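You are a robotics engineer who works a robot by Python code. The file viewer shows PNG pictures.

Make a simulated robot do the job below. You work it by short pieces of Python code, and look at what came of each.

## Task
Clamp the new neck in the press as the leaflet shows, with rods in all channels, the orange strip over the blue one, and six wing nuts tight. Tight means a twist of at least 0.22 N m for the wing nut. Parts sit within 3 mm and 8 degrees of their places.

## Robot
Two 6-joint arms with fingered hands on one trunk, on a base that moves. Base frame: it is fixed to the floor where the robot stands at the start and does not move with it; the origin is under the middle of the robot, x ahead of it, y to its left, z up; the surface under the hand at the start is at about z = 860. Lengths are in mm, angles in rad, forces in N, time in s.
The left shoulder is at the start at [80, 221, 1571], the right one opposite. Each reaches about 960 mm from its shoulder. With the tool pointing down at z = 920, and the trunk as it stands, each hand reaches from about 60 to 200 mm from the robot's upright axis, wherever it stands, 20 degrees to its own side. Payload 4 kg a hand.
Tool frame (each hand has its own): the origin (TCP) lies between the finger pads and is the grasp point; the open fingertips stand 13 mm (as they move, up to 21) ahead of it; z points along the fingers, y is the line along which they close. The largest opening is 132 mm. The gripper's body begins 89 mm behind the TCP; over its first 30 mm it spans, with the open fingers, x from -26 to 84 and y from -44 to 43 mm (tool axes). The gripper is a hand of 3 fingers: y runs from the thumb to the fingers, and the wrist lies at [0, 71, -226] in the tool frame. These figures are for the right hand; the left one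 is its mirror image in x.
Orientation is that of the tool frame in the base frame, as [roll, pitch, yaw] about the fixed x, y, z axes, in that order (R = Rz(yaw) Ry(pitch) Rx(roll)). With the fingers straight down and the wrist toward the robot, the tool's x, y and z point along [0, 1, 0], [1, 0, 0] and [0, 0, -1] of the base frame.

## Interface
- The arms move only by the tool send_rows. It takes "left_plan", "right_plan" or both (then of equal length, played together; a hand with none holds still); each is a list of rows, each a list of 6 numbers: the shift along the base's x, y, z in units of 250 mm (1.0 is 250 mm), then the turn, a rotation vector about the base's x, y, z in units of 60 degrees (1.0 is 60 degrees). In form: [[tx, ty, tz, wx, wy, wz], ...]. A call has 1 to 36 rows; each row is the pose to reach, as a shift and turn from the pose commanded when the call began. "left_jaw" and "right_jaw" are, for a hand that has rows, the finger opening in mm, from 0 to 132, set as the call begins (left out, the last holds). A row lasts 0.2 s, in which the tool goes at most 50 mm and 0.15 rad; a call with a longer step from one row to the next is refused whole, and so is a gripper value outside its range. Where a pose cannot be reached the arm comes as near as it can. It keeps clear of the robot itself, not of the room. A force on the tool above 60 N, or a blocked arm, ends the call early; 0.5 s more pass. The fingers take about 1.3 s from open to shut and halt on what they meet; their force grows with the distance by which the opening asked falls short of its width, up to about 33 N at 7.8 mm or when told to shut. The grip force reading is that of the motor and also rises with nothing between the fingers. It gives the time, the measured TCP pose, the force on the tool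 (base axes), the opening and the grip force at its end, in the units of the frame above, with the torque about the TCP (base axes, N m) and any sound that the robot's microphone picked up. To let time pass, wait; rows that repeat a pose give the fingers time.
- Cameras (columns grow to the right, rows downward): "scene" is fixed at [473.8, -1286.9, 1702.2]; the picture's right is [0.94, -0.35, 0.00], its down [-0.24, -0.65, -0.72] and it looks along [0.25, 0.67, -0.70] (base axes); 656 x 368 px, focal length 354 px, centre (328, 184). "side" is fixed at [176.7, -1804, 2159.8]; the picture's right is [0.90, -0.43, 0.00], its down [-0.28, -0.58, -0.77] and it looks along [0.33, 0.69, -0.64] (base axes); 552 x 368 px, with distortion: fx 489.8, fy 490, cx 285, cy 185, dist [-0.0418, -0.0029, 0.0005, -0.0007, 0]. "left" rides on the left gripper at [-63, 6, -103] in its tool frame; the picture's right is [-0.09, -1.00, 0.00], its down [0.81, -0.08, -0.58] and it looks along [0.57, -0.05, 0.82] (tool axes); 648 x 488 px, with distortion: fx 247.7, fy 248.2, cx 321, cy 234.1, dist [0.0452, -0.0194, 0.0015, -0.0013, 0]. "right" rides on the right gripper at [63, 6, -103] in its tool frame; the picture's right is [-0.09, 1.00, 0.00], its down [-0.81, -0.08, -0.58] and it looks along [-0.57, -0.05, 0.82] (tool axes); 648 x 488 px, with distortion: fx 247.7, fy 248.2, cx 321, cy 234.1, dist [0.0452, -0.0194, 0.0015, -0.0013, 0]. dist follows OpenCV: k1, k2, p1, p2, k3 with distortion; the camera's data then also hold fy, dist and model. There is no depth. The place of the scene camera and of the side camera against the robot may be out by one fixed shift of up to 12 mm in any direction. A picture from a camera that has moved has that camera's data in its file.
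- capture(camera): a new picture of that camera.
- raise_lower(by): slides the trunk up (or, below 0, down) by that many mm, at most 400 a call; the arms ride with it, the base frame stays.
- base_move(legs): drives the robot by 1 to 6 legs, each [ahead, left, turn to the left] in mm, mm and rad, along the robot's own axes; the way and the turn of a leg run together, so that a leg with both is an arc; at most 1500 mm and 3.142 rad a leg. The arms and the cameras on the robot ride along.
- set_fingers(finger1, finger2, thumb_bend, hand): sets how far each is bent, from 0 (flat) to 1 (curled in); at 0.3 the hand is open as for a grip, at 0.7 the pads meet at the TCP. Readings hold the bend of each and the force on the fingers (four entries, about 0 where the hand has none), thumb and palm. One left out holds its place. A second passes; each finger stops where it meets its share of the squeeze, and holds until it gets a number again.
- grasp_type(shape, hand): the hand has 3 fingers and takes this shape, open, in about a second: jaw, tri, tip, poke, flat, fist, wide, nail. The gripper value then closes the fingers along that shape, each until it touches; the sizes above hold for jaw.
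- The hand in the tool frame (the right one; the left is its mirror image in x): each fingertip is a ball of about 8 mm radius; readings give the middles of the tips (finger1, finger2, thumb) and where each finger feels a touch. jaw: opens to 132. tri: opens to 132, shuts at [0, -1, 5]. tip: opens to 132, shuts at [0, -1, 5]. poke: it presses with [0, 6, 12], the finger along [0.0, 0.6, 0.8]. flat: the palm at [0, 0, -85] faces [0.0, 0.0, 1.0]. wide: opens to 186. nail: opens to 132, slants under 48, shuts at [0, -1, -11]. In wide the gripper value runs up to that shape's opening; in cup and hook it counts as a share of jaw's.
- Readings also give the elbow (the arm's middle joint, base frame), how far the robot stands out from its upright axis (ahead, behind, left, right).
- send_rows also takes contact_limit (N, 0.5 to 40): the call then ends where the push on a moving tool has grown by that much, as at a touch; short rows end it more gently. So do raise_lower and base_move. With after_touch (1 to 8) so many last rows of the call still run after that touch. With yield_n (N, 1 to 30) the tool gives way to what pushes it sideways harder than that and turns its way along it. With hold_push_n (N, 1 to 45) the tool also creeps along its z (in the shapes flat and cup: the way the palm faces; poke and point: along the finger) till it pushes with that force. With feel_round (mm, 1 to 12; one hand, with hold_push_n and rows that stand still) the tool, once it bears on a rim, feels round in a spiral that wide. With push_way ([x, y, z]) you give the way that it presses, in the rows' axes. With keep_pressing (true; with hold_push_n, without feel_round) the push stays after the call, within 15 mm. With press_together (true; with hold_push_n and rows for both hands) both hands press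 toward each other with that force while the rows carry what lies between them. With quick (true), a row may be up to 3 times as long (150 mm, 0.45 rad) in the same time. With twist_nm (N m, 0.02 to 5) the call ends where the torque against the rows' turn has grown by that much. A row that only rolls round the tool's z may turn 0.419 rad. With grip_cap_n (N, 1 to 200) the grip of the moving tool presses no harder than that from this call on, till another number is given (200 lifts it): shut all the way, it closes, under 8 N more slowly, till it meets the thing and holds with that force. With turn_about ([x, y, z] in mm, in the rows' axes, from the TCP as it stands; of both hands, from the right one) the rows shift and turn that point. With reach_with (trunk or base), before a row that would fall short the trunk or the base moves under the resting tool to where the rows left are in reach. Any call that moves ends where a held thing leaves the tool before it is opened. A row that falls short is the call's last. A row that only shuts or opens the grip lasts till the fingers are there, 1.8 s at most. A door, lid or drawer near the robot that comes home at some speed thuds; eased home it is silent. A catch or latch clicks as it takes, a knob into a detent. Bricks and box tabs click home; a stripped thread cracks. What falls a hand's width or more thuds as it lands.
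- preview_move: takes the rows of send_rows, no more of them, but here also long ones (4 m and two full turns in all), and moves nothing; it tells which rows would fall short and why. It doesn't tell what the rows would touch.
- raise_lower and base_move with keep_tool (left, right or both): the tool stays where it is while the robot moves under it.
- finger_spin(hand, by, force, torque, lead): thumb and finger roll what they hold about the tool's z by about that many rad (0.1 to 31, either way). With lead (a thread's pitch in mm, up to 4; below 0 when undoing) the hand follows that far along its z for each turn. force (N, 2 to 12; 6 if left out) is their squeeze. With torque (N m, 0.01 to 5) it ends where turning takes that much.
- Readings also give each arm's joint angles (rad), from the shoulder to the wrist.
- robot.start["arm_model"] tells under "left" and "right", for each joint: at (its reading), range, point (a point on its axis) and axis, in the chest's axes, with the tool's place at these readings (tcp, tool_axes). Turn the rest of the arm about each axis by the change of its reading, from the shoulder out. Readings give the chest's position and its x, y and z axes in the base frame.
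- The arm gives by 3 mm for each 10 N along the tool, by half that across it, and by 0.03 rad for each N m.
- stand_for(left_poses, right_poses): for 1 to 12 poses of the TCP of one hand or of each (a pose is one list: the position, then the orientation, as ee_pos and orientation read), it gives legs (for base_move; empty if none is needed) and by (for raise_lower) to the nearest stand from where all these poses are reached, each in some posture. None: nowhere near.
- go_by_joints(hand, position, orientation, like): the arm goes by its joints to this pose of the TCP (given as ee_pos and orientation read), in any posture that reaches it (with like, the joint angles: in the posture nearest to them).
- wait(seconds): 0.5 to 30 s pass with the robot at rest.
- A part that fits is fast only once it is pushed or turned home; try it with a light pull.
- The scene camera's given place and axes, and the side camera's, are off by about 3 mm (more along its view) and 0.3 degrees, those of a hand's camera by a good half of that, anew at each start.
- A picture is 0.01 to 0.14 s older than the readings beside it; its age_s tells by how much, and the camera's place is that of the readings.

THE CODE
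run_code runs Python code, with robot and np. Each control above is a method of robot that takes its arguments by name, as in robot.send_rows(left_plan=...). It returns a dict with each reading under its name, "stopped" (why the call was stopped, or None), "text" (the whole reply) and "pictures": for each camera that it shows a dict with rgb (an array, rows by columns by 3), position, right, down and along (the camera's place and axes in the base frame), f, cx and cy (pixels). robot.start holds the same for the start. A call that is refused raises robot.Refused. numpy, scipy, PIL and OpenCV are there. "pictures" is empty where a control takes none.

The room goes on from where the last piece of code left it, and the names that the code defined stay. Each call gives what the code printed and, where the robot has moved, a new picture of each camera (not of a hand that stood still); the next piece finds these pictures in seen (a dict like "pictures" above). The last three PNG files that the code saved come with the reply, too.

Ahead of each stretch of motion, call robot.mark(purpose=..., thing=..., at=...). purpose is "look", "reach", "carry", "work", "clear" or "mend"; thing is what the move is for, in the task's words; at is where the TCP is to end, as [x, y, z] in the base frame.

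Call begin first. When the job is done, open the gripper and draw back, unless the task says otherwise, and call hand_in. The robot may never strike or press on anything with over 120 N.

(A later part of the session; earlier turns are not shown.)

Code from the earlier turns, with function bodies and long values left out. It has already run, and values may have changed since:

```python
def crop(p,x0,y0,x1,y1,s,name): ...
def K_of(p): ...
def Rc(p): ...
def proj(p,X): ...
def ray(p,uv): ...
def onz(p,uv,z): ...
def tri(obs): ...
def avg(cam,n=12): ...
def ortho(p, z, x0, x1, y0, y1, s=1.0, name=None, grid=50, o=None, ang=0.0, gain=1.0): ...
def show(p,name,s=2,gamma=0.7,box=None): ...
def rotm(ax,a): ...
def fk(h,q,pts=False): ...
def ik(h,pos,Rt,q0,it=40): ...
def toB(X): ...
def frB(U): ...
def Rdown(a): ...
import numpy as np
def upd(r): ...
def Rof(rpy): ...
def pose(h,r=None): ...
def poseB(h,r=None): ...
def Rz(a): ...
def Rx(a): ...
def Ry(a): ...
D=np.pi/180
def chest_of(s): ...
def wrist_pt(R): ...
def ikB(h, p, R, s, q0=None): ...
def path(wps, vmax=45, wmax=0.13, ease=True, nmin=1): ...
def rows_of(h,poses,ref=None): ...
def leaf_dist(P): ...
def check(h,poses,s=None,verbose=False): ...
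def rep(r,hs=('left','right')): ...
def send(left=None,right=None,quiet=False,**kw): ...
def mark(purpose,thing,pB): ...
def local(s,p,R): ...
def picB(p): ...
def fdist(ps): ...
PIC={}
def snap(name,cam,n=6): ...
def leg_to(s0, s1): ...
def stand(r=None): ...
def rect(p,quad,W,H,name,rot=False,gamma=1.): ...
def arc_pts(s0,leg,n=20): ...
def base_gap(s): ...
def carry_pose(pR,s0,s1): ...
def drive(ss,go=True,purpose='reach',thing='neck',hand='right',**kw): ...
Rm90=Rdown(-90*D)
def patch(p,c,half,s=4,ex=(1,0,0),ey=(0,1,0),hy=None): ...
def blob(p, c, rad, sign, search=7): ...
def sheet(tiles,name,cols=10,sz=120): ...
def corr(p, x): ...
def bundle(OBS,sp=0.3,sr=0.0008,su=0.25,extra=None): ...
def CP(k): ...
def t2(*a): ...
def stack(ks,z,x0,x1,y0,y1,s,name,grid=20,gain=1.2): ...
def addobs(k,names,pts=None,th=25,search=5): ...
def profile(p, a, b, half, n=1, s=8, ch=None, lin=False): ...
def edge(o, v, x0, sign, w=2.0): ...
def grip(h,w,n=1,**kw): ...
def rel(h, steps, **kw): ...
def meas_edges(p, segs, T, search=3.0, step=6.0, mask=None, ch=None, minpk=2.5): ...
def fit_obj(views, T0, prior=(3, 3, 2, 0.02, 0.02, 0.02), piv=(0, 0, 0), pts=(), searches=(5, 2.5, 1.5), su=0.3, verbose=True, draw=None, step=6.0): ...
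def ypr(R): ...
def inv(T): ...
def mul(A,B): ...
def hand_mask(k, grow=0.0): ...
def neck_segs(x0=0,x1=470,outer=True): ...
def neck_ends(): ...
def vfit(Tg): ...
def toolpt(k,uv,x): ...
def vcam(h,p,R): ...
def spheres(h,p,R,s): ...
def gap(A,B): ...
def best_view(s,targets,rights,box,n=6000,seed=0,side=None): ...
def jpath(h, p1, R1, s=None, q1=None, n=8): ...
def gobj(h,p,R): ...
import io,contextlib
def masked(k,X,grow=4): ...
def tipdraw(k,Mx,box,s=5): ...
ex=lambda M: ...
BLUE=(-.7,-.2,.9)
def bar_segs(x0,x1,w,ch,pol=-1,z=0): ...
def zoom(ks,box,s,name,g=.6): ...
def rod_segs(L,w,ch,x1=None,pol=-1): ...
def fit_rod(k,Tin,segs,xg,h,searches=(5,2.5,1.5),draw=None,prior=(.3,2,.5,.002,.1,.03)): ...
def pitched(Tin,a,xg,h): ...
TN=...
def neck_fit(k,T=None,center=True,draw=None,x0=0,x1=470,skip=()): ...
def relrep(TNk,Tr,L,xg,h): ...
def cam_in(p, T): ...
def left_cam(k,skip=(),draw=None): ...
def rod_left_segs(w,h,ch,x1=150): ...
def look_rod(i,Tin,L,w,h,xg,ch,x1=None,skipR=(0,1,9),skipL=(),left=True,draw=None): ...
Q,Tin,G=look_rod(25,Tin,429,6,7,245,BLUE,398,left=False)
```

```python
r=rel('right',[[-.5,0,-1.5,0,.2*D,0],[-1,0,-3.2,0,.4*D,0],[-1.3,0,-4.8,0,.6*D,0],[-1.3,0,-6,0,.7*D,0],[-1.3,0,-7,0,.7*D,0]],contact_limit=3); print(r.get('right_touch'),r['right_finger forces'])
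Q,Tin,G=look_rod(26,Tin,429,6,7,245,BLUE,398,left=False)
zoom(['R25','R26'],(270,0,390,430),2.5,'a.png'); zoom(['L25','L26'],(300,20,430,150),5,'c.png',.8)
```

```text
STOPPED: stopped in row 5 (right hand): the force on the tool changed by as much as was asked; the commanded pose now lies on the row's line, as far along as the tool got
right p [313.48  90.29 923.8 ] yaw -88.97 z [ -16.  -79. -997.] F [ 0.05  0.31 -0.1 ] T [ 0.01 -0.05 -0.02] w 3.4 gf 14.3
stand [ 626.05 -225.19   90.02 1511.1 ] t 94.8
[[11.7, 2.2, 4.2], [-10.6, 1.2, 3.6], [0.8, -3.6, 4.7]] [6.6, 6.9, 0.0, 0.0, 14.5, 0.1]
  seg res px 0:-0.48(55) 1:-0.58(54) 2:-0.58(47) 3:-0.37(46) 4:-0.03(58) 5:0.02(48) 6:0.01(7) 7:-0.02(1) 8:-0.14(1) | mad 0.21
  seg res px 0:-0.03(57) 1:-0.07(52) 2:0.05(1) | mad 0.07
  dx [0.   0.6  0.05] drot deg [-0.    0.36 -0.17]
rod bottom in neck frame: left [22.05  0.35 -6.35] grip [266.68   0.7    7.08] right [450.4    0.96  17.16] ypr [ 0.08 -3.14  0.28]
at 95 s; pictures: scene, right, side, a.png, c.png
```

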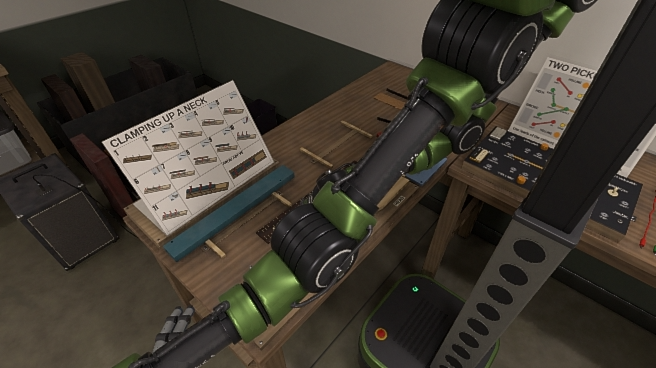

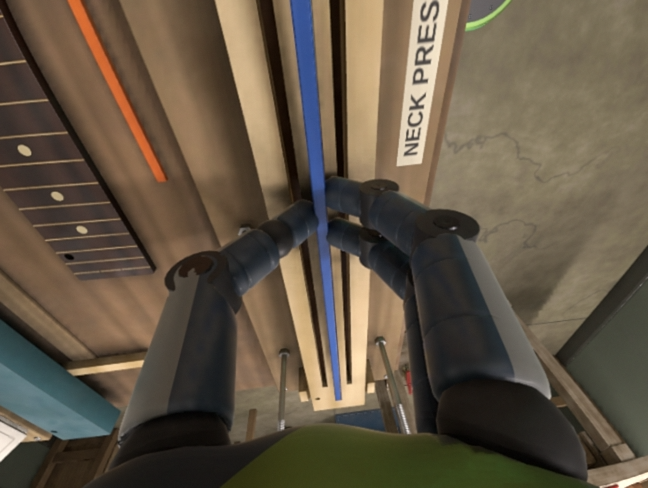

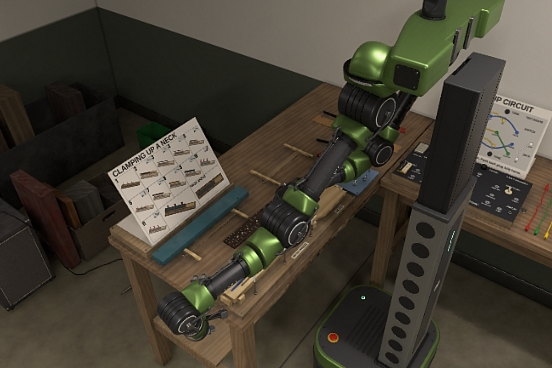

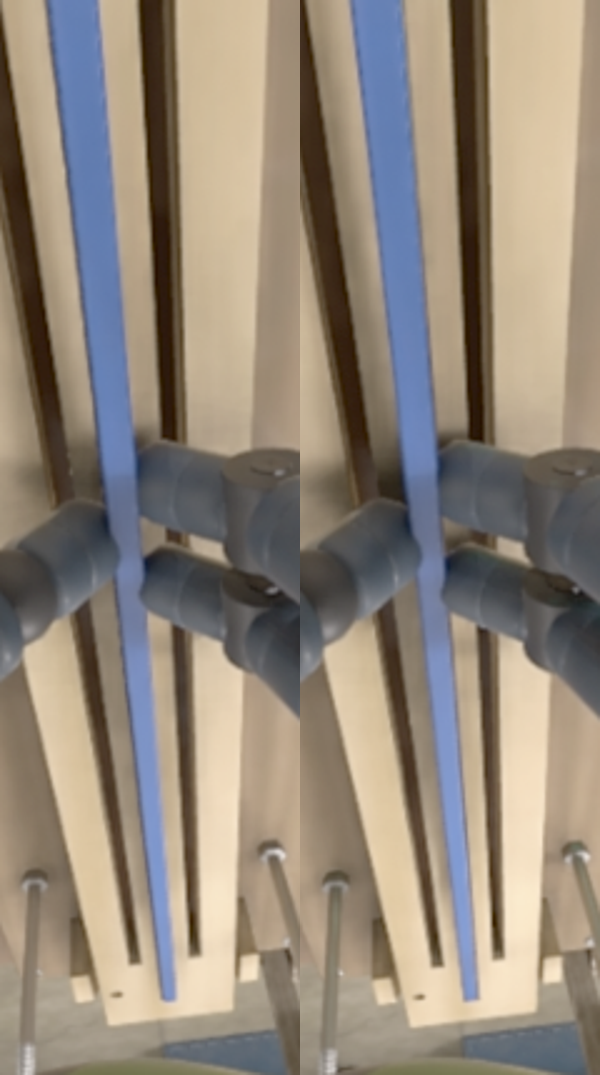

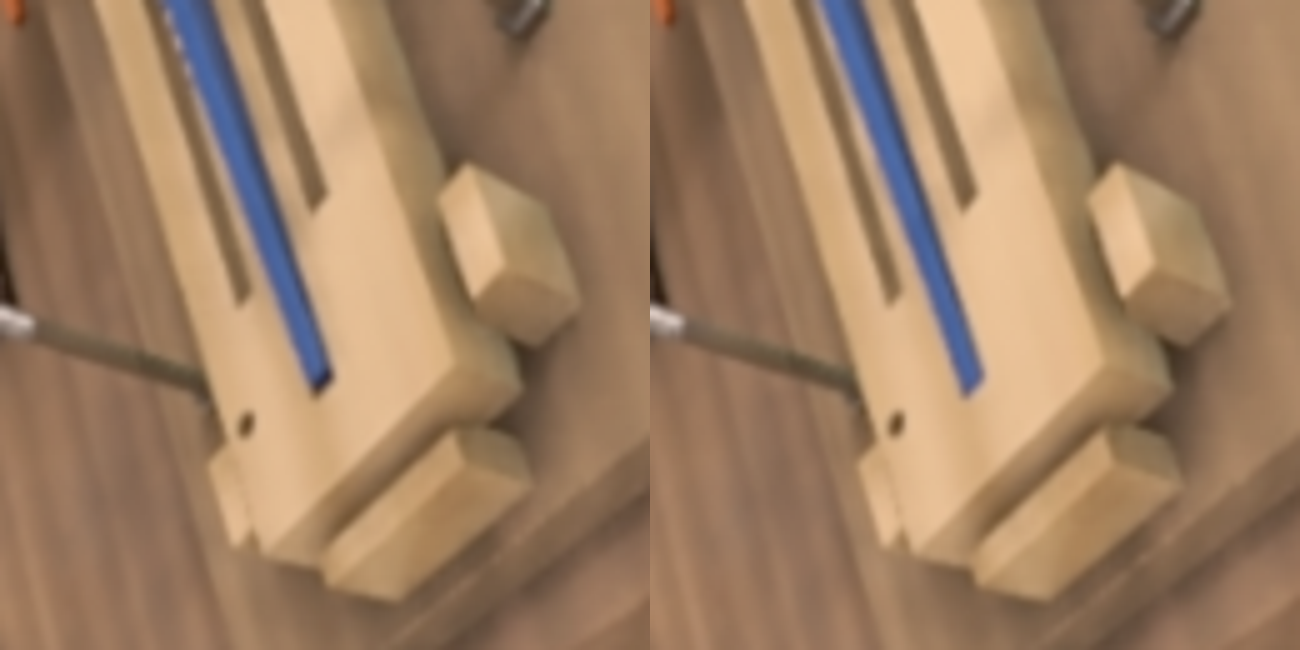

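```python
r=rel('right',[[0,-.4,.3]])
r=grip('right',14)
for k in r:
    if k not in('pictures','text') and not k.startswith(('left_','right_')): print(k,r[k])
snap('R27','right',10);snap('L27','left',10)
zoom(['R26','R27'],(270,0,390,430),2.5,'a.png'); zoom(['L26','L27'],(300,20,430,150),5,'c.png',.8)
```

```text
right p [313.56  90.02 923.9 ] yaw -88.97 z [ -18.  -79. -997.] F [-0.29  0.95  0.3 ] T [ 0.02 -0.01  0.  ] w 3.4 gf 13.9
stand [ 626.05 -225.19   90.02 1511.1 ] t 95.3
right p [313.54  89.35 925.2 ] yaw -88.97 z [ -18.  -79. -997.] F [ 0.41  0.12 -0.1 ] T [ 0.01 -0.02  0.01] w 13.5 gf 0.1
stand [ 626.22 -225.51   90.02 1511.1 ] t 96.5
  tips [[11.7, 13.9, 4.4], [-12.4, 14.1, 5.4], [-0.3, -15.6, 3.8]] ff [0.1, 0.1, 0.1, 0.0, 0.3, 0.1] touch [None, None, [4.7, -16.7, 13.7]]
stopped None
clock 96.5
right joints allow a turn about the tool's z of [0.873, -0.873]
trunk travel left (down, up) [-763.0, 77.0]
robot x, y, heading [1085.9, -865.3, 2.06]
stands out [376.0, 290.0, 909.0, 311.0]
chest position [1083.6, -863.5, 1511.1]
chest axes [[-0.4713, 0.882, -0.0011], [-0.882, -0.4713, -0.0031], [-0.0033, -0.0005, 1.0]]
at 97 s; pictures: scene, right, side, a.png, c.png
```

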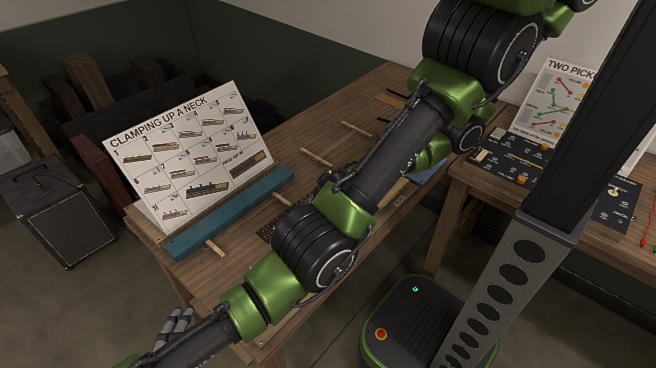

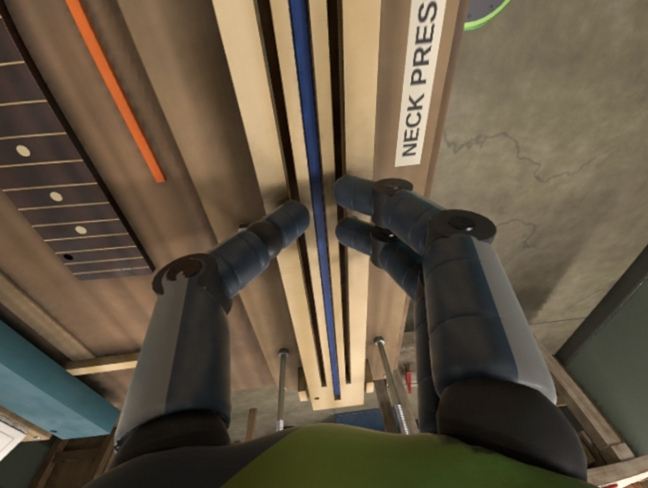

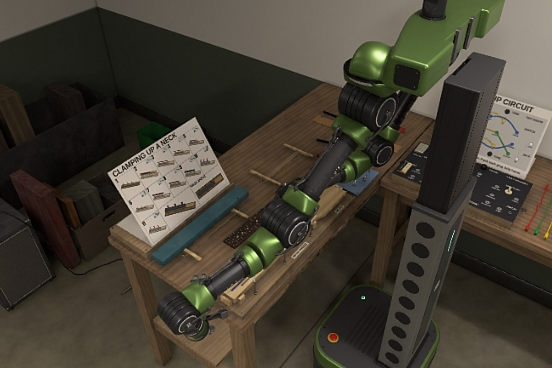

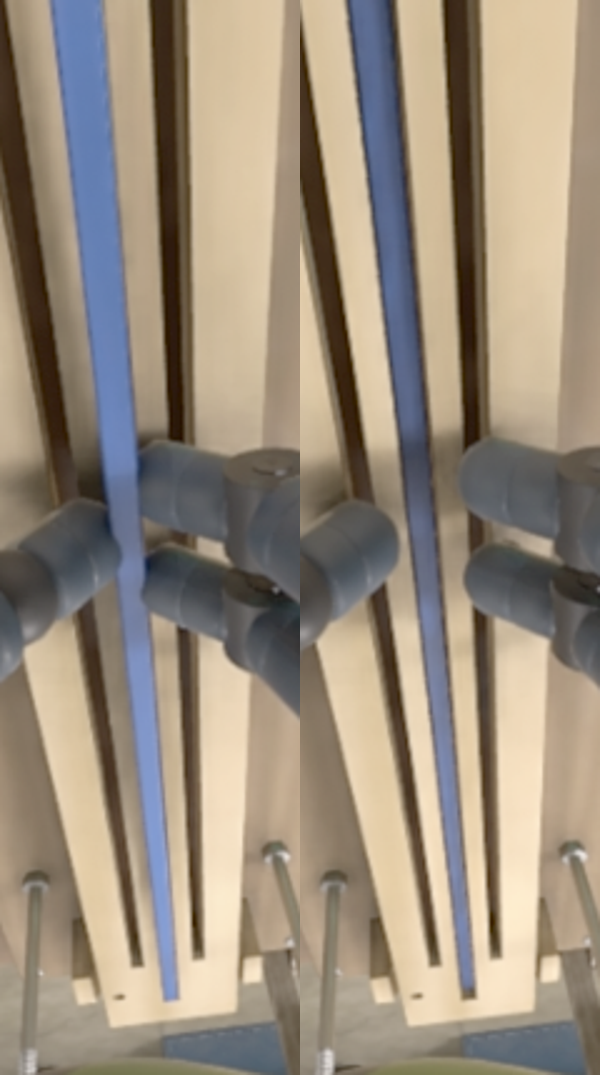

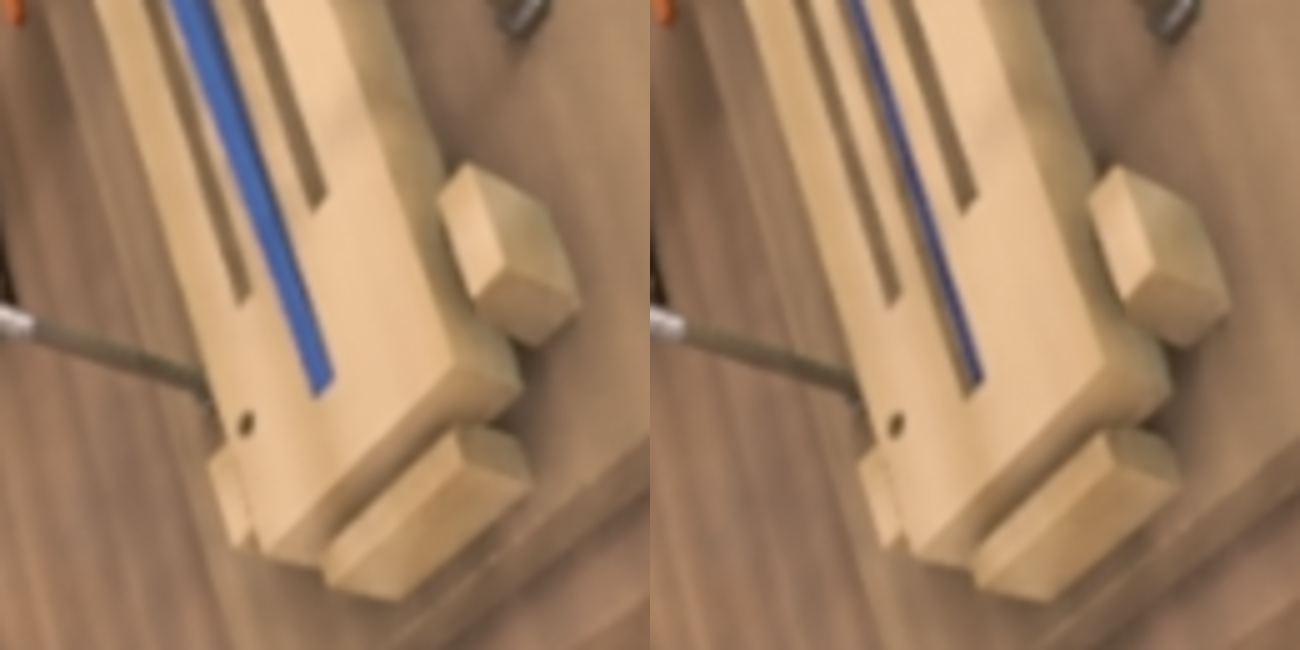

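```python
stack(['R13','R22','R14','R4'],864,300,730,175,210,3.4,'a.png',10)
mark('clear','blue rod',[318,92,1000])
p,R=poseB('right')
pr=path([(p,R),(p+[1,0,40],R),(np.array([335,100,1000.]),Rm90),(np.array([440,160,1005.]),Rm90),(np.array([497,190,985.]),Rm90)],vmax=40); check('right',pr)
mark('reach','orange strip',[497,193,870])
r=send(right=pr)
r=upd(robot.grasp_type(shape='nail',hand='right')); print(r['right_fingertips'],r['right_width'],r['right_bend'])
r=grip('right',18)
snap('R28','right',10)
stack(['R28'],905,330,530,50,130,6,'b.png',10)
```

```text
right 9 rows: joint margin 0.48, stretch left 68, leaflet gap 189, arm lowest z 1078, max dq 0.14
right p [496.95 192.07 986.1 ] yaw -89.85 z [   -1.    -5. -1000.] F [-0.35  0.19  0.1 ] T [-0.01  0.   -0.04] w 15.1 gf 0.1
stand [ 625.8  -224.6    90.02 1509.6 ] t 98.8
[[11.9, 72.3, 6.5], [-11.9, 72.2, 5.6], [0.1, -74.1, 5.4]] 132.2 [0.31, 0.31, 0.3]
right p [497.08 192.11 986.  ] yaw -89.85 z [    1.    -3. -1000.] F [ 0.12 -0.41  0.3 ] T [-0.03  0.01  0.01] w 16.8 gf 0.1
stand [ 625.62 -224.51   90.02 1509.6 ] t 102.6
  tips [[11.6, 15.8, -11.2], [-11.9, 16.0, -10.7], [0.2, -15.8, -12.4]] ff [0.0, 0.0, 0.1, 0.0, 0.0, 0.0] touch None
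at 103 s; pictures: scene, right, side, a.png, b.png
```

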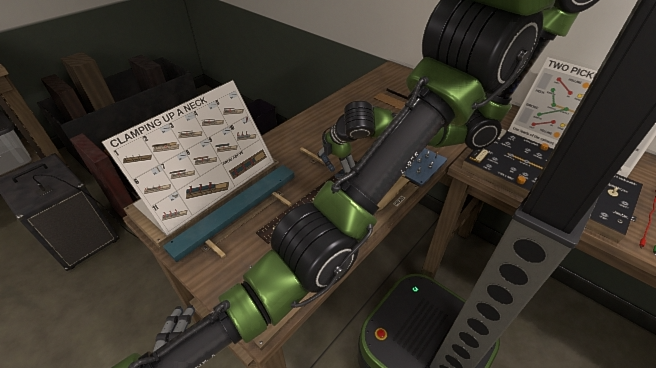

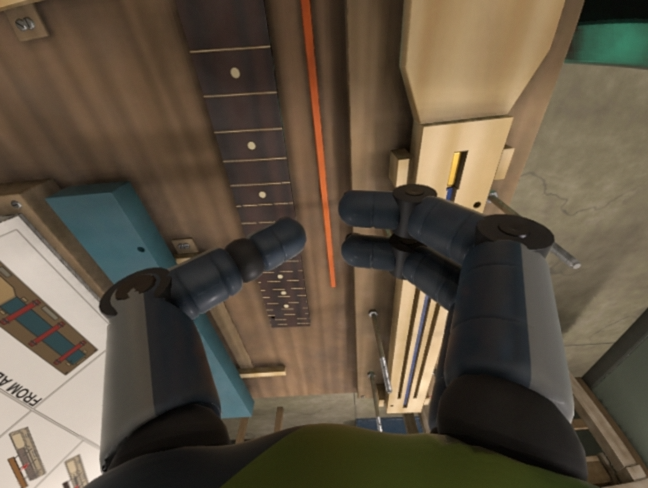

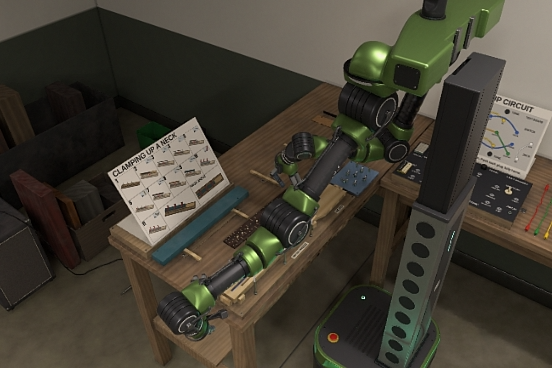

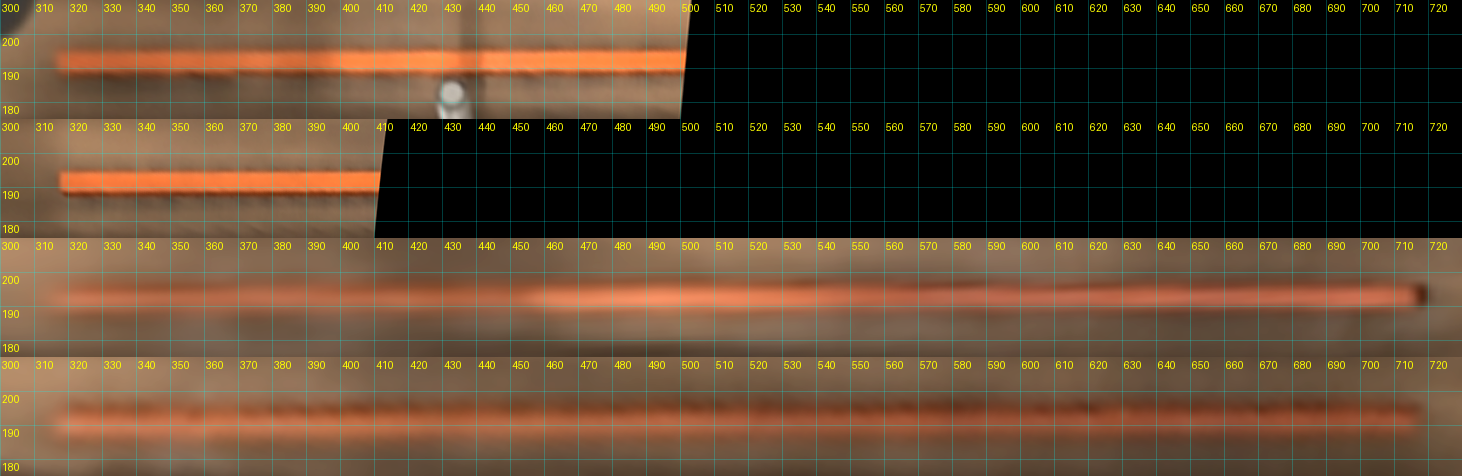

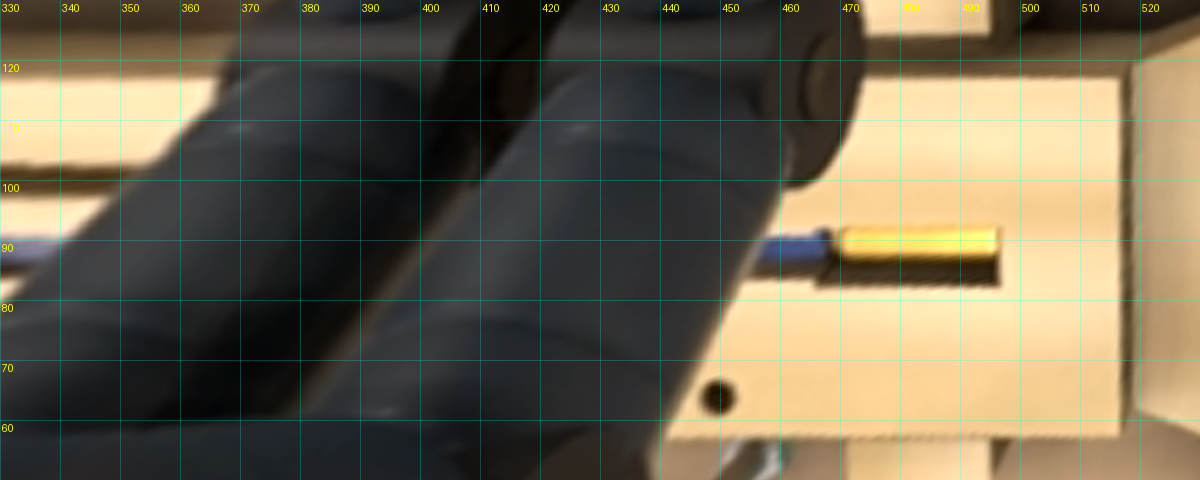

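```python
for nm,uv,x in [('f1 PIP',(515,229),23),('f1 PIP out',(553,238),23),('f1 DIP',(414,191),21),('f1 DIP out',(437,194),21),('f1 tip',(357,208),12),('f2 DIP',(406,239),-3),('th PIP',(137,289),12),('th DIP',(246,259),0),('th tip',(288,236),0)]:
    print(nm,toolpt('R28',uv,x))
ORG=(.8,-.5,-.3)
To=fit_obj([(CP('R28'),rod_segs(398,6,ORG),hand_mask('R28',3))],(np.array([317.5,192.2,863.8]),np.eye(3)),piv=(180,0,0),prior=(2,3,.1,.001,.001,.02)); print(To[0],ypr(To[1]),To[0]+To[1]@[180,0,0])
for k,u in (('R22',350),('R25',350),('R16',690),('R20',690),('R28',560)):
    o,v=profile(CP(k),[u-15,192.3,863.8],[u+15,192.3,863.8],9,ch=ORG); o,v2=profile(CP(k),[u-15,192.3,863.8],[u+15,192.3,863.8],9)
    c=CP(k)['position']; print(k,'slope %.2f'%((c[1]-192.3)/(c[2]-864)),np.round(v[::4]).astype(int).tolist()); print('   ',np.round(v2[::4]).astype(int).tolist())
stack(['R28'],864,420,600,140,240,7,'b.png',10)
```

```text
f1 PIP [ 23.    55.14 -49.26]
f1 PIP out [ 23.    61.14 -54.09]
f1 DIP [ 21.    38.57 -18.24]
f1 DIP out [ 21.    45.52 -22.24]
f1 tip [ 12.    17.75 -11.63]
f2 DIP [ -3.    38.48 -16.43]
th PIP [ 12.   -55.16 -50.17]
th DIP [  0.   -30.52 -25.36]
th tip [  0.   -14.3  -11.11]
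  seg res px 0:0.04(36) 1:0.02(32) 2:0.08(1) | mad 0.05
  dx [ 0.21 -0.41 -0.  ] drot deg [-0.   -0.    0.12]
[317.71 191.43 863.8 ] [ 0.12 -0.   -0.  ] [497.71 191.79 863.8 ]
R22 slope -0.52 [23, 22, 22, 21, 21, 21, 23, 26, 34, 44, 55, 68, 80, 89, 94, 98, 99, 100, 101, 100, 97, 90, 78, 61, 46, 35, 30, 29, 29, 30, 31, 31, 32, 32, 33, 33, 33]
    [79, 77, 75, 74, 73, 71, 70, 67, 62, 56, 60, 80, 104, 117, 119, 120, 120, 122, 123, 124, 125, 122, 112, 98, 90, 90, 93, 96, 98, 100, 102, 104, 105, 107, 108, 108, 108]
R25 slope -0.59 [22, 21, 21, 20, 20, 20, 23, 28, 36, 46, 57, 69, 80, 89, 94, 96, 98, 98, 99, 98, 95, 87, 73, 56, 41, 32, 29, 28, 29, 29, 30, 31, 31, 31, 32, 32, 32]
    [75, 73, 71, 69, 68, 66, 64, 60, 53, 50, 58, 82, 105, 115, 116, 116, 117, 118, 119, 119, 120, 118, 107, 93, 88, 89, 92, 94, 96, 97, 98, 100, 102, 103, 103, 103, 102]
R16 slope 1.46 [17, 17, 17, 18, 18, 18, 19, 22, 27, 34, 43, 52, 60, 66, 69, 71, 71, 71, 70, 68, 64, 59, 54, 47, 42, 38, 35, 33, 31, 28, 25, 22, 19, 17, 16, 16, 16]
    [61, 61, 61, 61, 62, 62, 61, 61, 61, 65, 74, 82, 88, 90, 90, 90, 90, 90, 91, 91, 88, 80, 66, 49, 36, 30, 29, 30, 29, 29, 32, 38, 45, 49, 51, 53, 56]
R20 slope 1.66 [18, 18, 18, 18, 18, 19, 21, 25, 30, 37, 45, 52, 59, 65, 69, 71, 71, 71, 70, 67, 64, 59, 54, 49, 44, 41, 38, 35, 33, 32, 29, 26, 24, 21, 19, 18, 17]
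    [63, 62, 62, 62, 63, 63, 62, 62, 64, 69, 76, 84, 90, 92, 92, 92, 93, 93, 94, 93, 89, 81, 68, 54, 41, 34, 31, 31, 31, 30, 30, 33, 38, 46, 52, 56, 58]
R28 slope -0.03 [21, 20, 19, 18, 17, 16, 15, 15, 16, 20, 27, 36, 47, 56, 62, 65, 67, 68, 68, 68, 66, 62, 54, 44, 33, 25, 19, 17, 17, 17, 18, 19, 20, 21, 22, 22, 23]
    [65, 63, 60, 57, 53, 50, 47, 45, 42, 40, 42, 50, 63, 73, 76, 75, 75, 75, 75, 76, 76, 74, 68, 57, 48, 45, 46, 48, 50, 52, 56, 59, 62, 64, 65, 66, 67]
at 103 s; pictures: b.png
```

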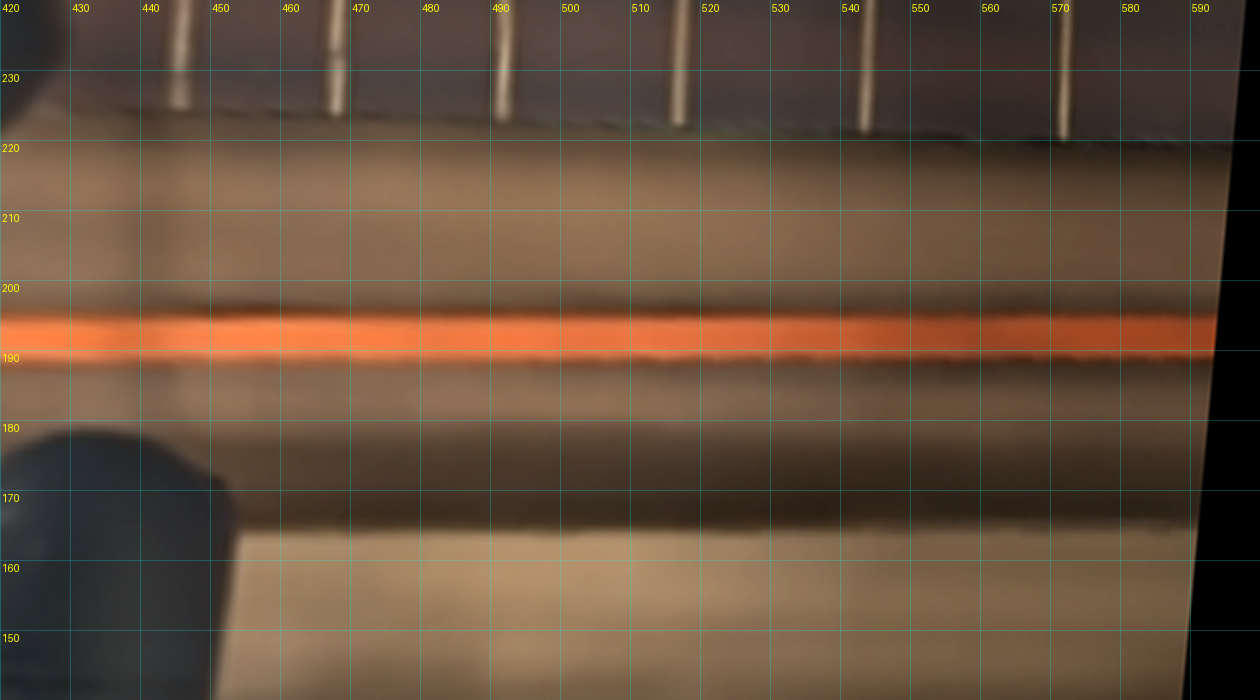

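```python
stack(['R14','R4'],866.5,660,900,150,260,5,'a.png',10)
mark('reach','orange strip',[613,192,877])
r=upd(robot.grasp_type(shape='jaw',hand='right'))
Rg=Rz(.12*D)@Rx(-8*D)@Rm90
c=To[0]+To[1]@[296,0,0]; print(c)
pr=path([poseB('right'),(np.array([590,194,950.]),Rg),(np.array([c[0],c[1]+3.5,900]),Rg)],vmax=16,wmax=.05); check('right',pr)
r=send(right=pr,right_jaw=0,grip_cap_n=8); 
if r['right_width']>1.5: r=grip('right',0)
print(r['right_fingertips']); snap('R29','right')
```

```text
[613.71 192.03 863.8 ]
right 12 rows: joint margin 0.55, stretch left 185, leaflet gap 188, arm lowest z 1065, max dq 0.04
right p [613.73 192.75 900.1 ] yaw -89.94 z [  -3. -135. -991.] F [-0.37 -0.48 -0.1 ] T [ 0.02 -0.    0.  ] w 60.1 gf 0.1
stand [ 626.11 -224.65   90.02 1509.6 ] t 106.5
right p [613.73 192.75 900.2 ] yaw -89.94 z [  -4. -135. -991.] F [ 0.62 -0.33  0.  ] T [-0.   -0.01 -0.02] w 32.2 gf 0.1
stand [ 626.11 -224.65   90.02 1509.6 ] t 107.4
  tips [[11.9, 25.3, 5.8], [-12.2, 25.7, 5.3], [0.0, -26.3, 5.8]] ff [0.0, 0.1, 0.0, 0.1, 0.1, 0.0] touch None
[[11.9, 25.3, 5.8], [-12.2, 25.7, 5.3], [0.0, -26.3, 5.8]]
at 108 s; pictures: scene, right, side, a.png
```

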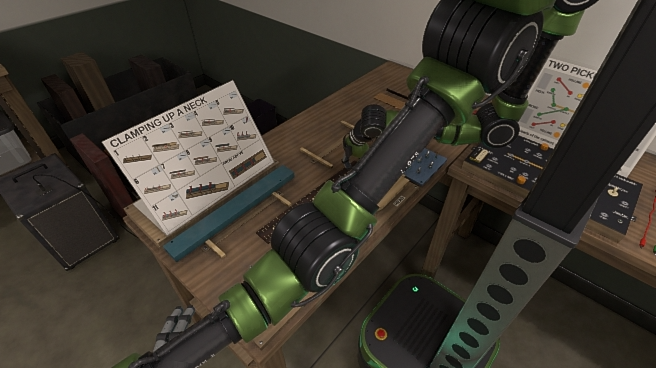

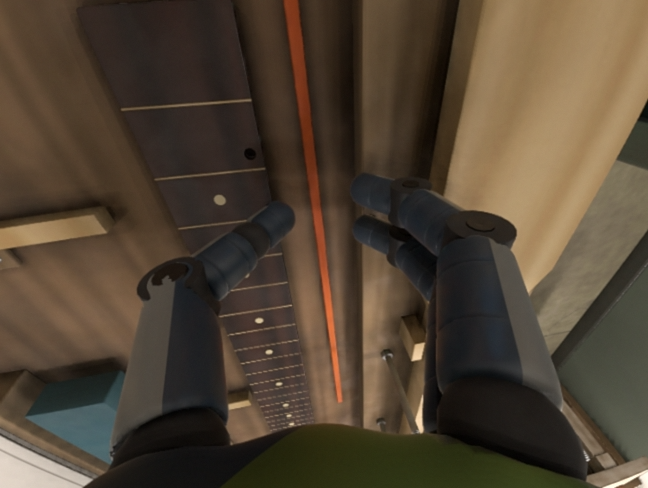

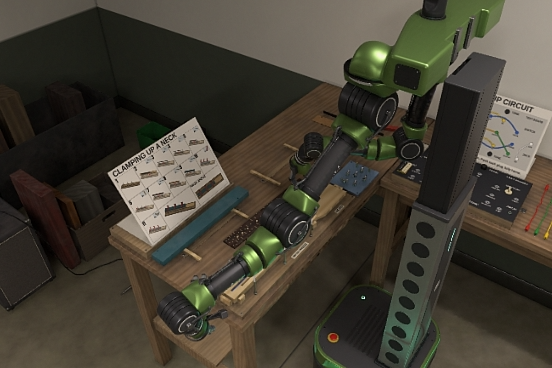

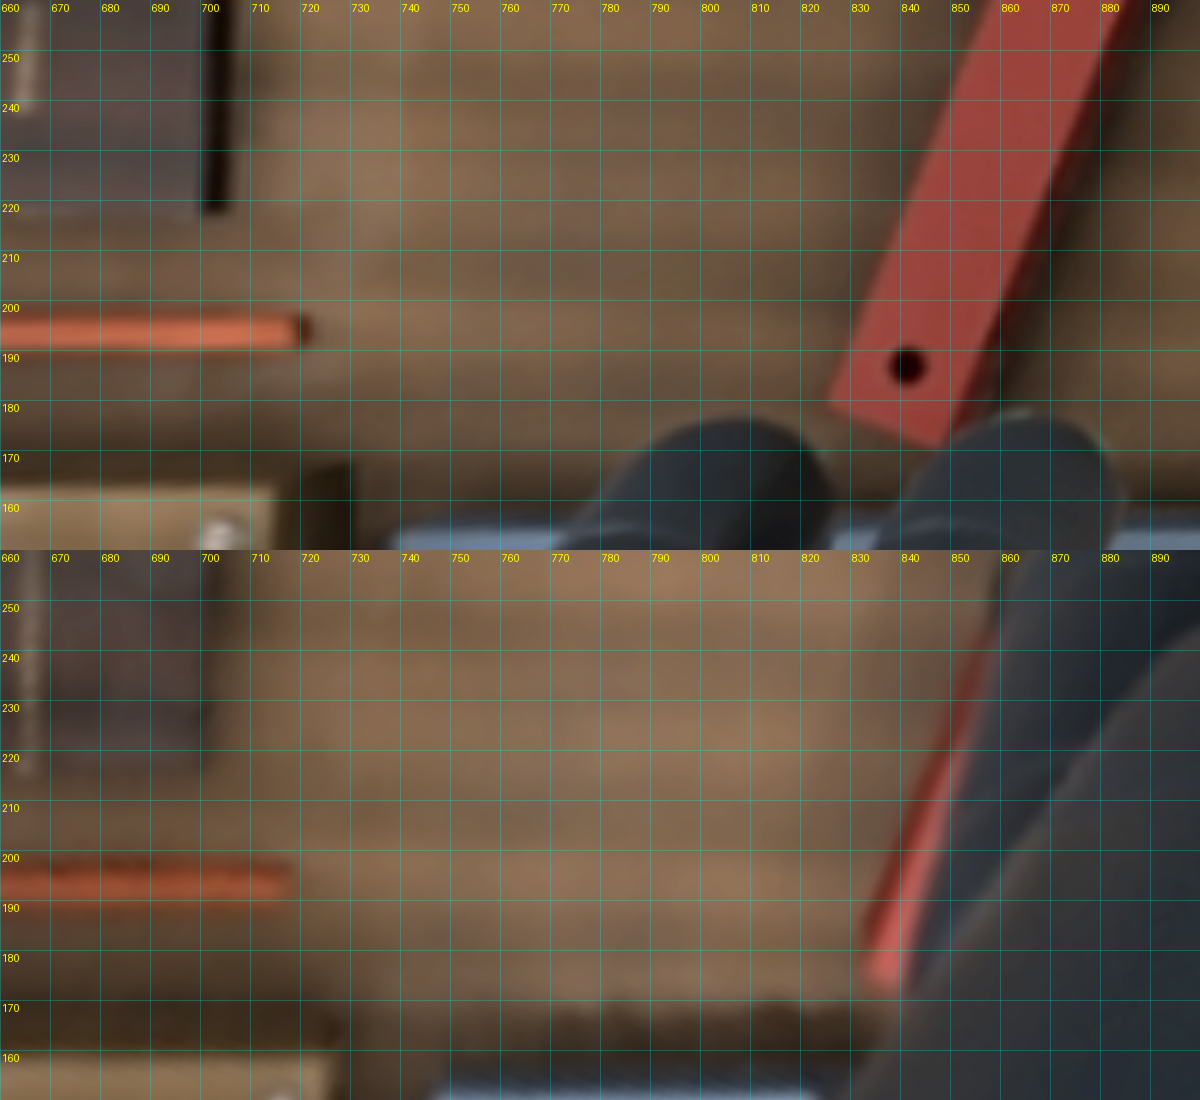

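```python
r=grip('right',0,grip_cap_n=10)
snap('R29','right')
Tk=fit_obj([(CP('R29'),rod_segs(398,6,ORG),hand_mask('R29',3))],To,piv=(296,0,0),prior=(2,3,.1,.001,.001,.02)); print(Tk[0],ypr(Tk[1]),Tk[0]+Tk[1]@[296,0,0])
p,R=poseB('right'); print([p+R@np.array(t) for t in r['right_fingertips']])
```

```text
right p [613.69 192.88 900.3 ] yaw -89.94 z [  -4. -135. -991.] F [-0.82 -0.69  0.1 ] T [-0.02  0.   -0.02] w 0.1 gf 10.6
stand [ 626.11 -224.65   90.02 1509.6 ] t 109.0
  tips [[11.7, 4.2, 5.4], [-11.4, 3.7, 3.1], [0.1, -3.1, 3.3]] ff [0.0, 0.0, 0.1, 0.0, 0.1, 0.0] touch None
  seg res px 0:0.01(51) 1:-0.01(49) 2:-0.17(1) | mad 0.05
  dx [-0.27 -0.64  0.  ] drot deg [ 0.  0. -0.]
[317.43 190.79 863.82] [0.11 0.   0.  ] [613.43 191.39 863.8 ]
[array([625.37, 188.  , 895.47]), array([602.28, 188.79, 897.77]), array([613.77, 195.51, 896.61])]
at 109 s; pictures: scene, right, side
```

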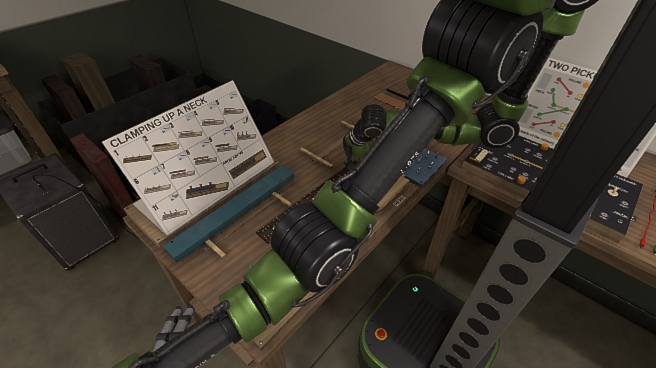

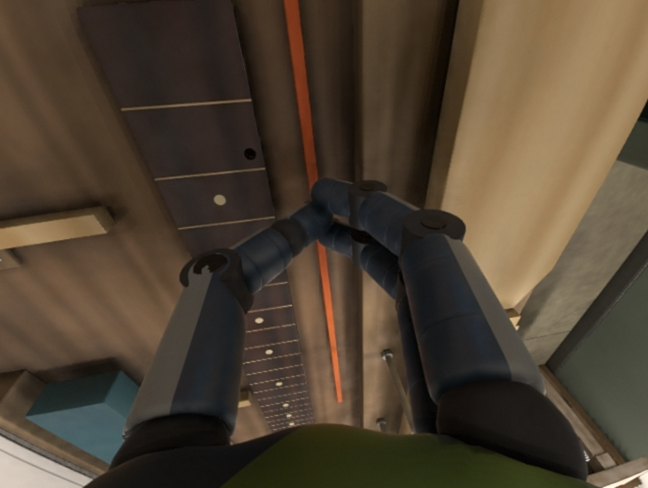

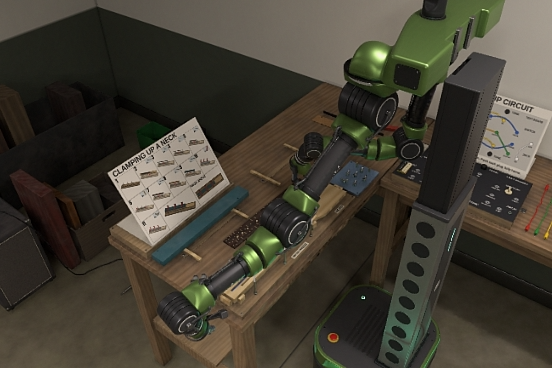

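```python
mark('work','orange strip',[730,218,877])
r=rel('right',[[0,1.5,-8],[0,1.5,-15],[0,1.5,-19]],)
r=rel('right',[[0,0,-k] for k in (1.5,3,4.5,6,7.5)],contact_limit=2); print(r.get('right_touch'),r['right_finger forces'])
snap('R30','right')
Tk=fit_obj([(CP('R30'),rod_segs(398,6,ORG),hand_mask('R30',3))],Tk,piv=(296,0,0),prior=(2,3,.1,.001,.001,.02)); print(Tk[0],ypr(Tk[1]),Tk[0]+Tk[1]@[296,0,0])
```

```text
right p [613.4  195.53 881.8 ] yaw -89.94 z [  -4. -135. -991.] F [-0.14 -0.26  0.6 ] T [0.02 0.02 0.01] w 0.1 gf 9.7
stand [ 626.11 -224.65   90.02 1509.6 ] t 110.3
STOPPED: stopped in row 5 (right hand): the force on the tool changed by as much as was asked; the commanded pose now lies on the row's line, as far along as the tool got
right p [612.74 195.77 877.7 ] yaw -89.94 z [  -3. -135. -991.] F [-0.58 -0.03  0.3 ] T [-0.01  0.03  0.01] w 0.1 gf 10.0
stand [ 626.02 -224.38   90.02 1509.6 ] t 111.7
None [0.0, 0.0, 0.0, 0.0, 0.0, 0.1]
  seg res px 0:0.03(51) 1:0.03(50) | mad 0.06
  dx [ 0.   -0.47 -0.  ] drot deg [0.   0.   0.06]
[317.44 190.04 863.82] [0.17 0.   0.  ] [613.43 190.92 863.8 ]
at 112 s; pictures: scene, right, side
```

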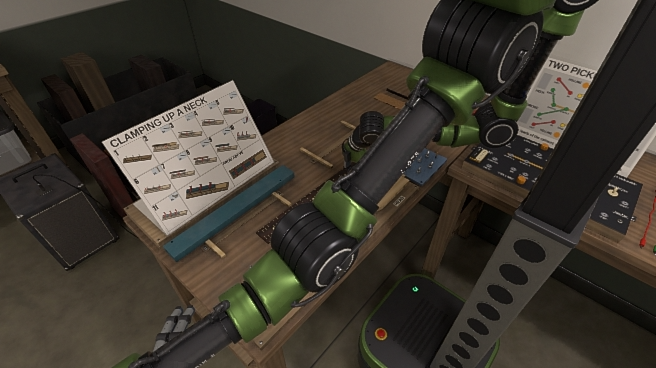

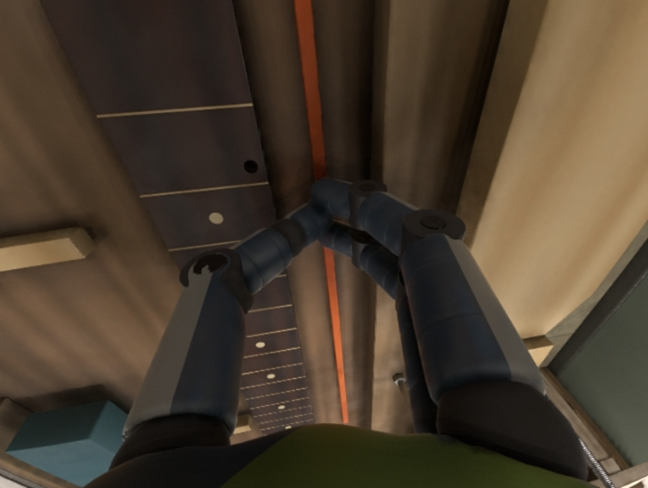

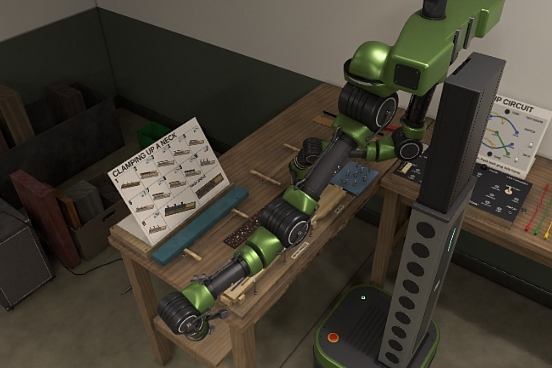

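```python
st_=[[0,0,0]]*3+[[a,a*.11,0,0,0,a*.03*D] for a in (4,12,24,36,48,60,72,81,85)]
r=rel('right',st_,hold_push_n=3,push_way=[0,0,-1],keep_pressing=True); print(r.get('right_touch'),r['right_finger forces'])
snap('R31','right')
stack(['R31'],863.5,380,800,150,240,3.5,'a.png',10)
```

```text
right p [697.72 203.56 874.1 ] yaw -87.54 z [   4. -142. -990.] F [-1.48 -0.01  3.  ] T [ 0.03 -0.01 -0.01] w 0.1 gf 9.8
stand [ 626.14 -225.01   90.03 1509.7 ] t 117.0
None [0.0, 0.0, 0.0, 0.1, 0.0, 0.1]
at 117 s; pictures: scene, right, side, a.png
```

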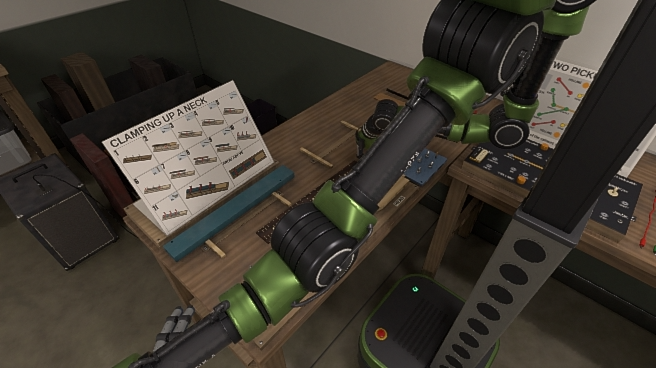

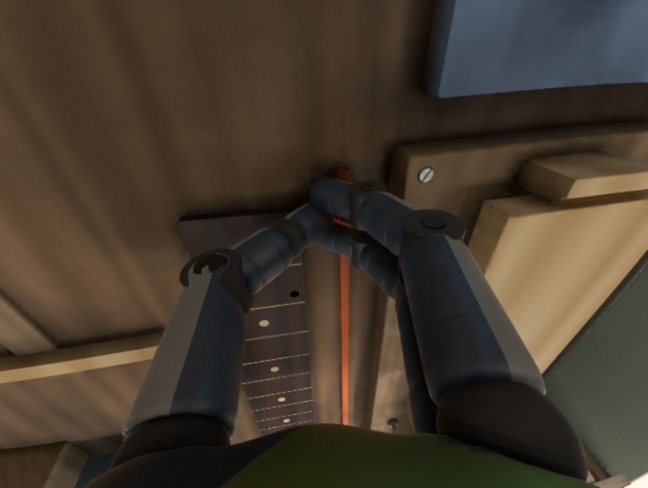

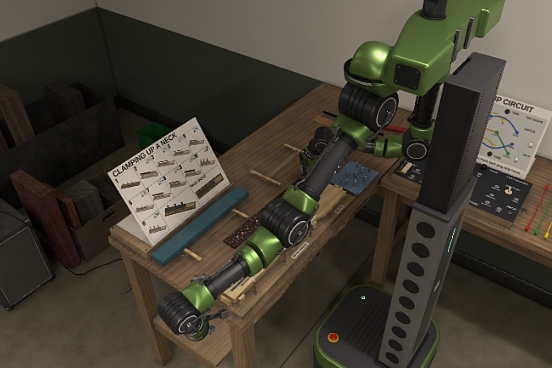

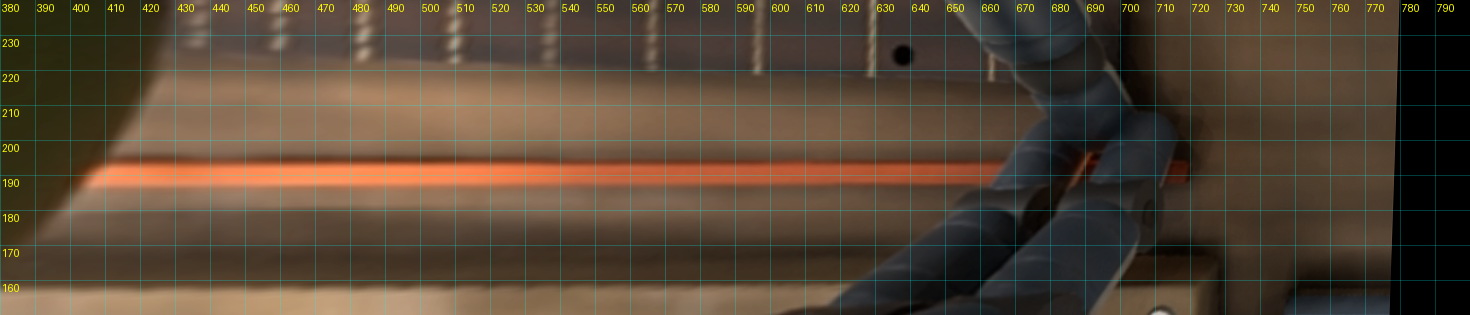

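```python
mark('mend','orange strip',[688,215,877])
p,R=poseB('right')
r=send(right=path([(p,R),(p+[-2,3,16],R),(np.array([688,214,895.]),Rm90)],vmax=12,wmax=.06))
r=upd(robot.set_fingers(finger1=0.6,finger2=0.6,thumb_bend=0.15,hand='right')); print(r['right_fingertips'],r['right_bend'])
snap('R32','right')
p,R=poseB('right'); print([p+R@np.array(t) for t in r['right_fingertips']])
stack(['R32'],863.5,380,800,150,240,3.5,'a.png',10)
```

```text
right p [688.56 215.7  892.9 ] yaw -89.62 z [    2.     2. -1000.] F [ 0.25 -0.59 -0.5 ] T [ 0.01  0.03 -0.04] w 0.1 gf 9.8
stand [ 628.49 -225.92   90.02 1510.4 ] t 118.5
[[12.5, 16.5, 4.5], [-12.3, 17.0, 4.2], [-0.3, -41.5, 10.5]] [0.65, 0.65, 0.35]
[array([701.17, 199.29, 888.27]), array([676.37, 198.63, 888.57]), array([687.99, 257.22, 882.37])]
at 120 s; pictures: scene, right, side, a.png
```

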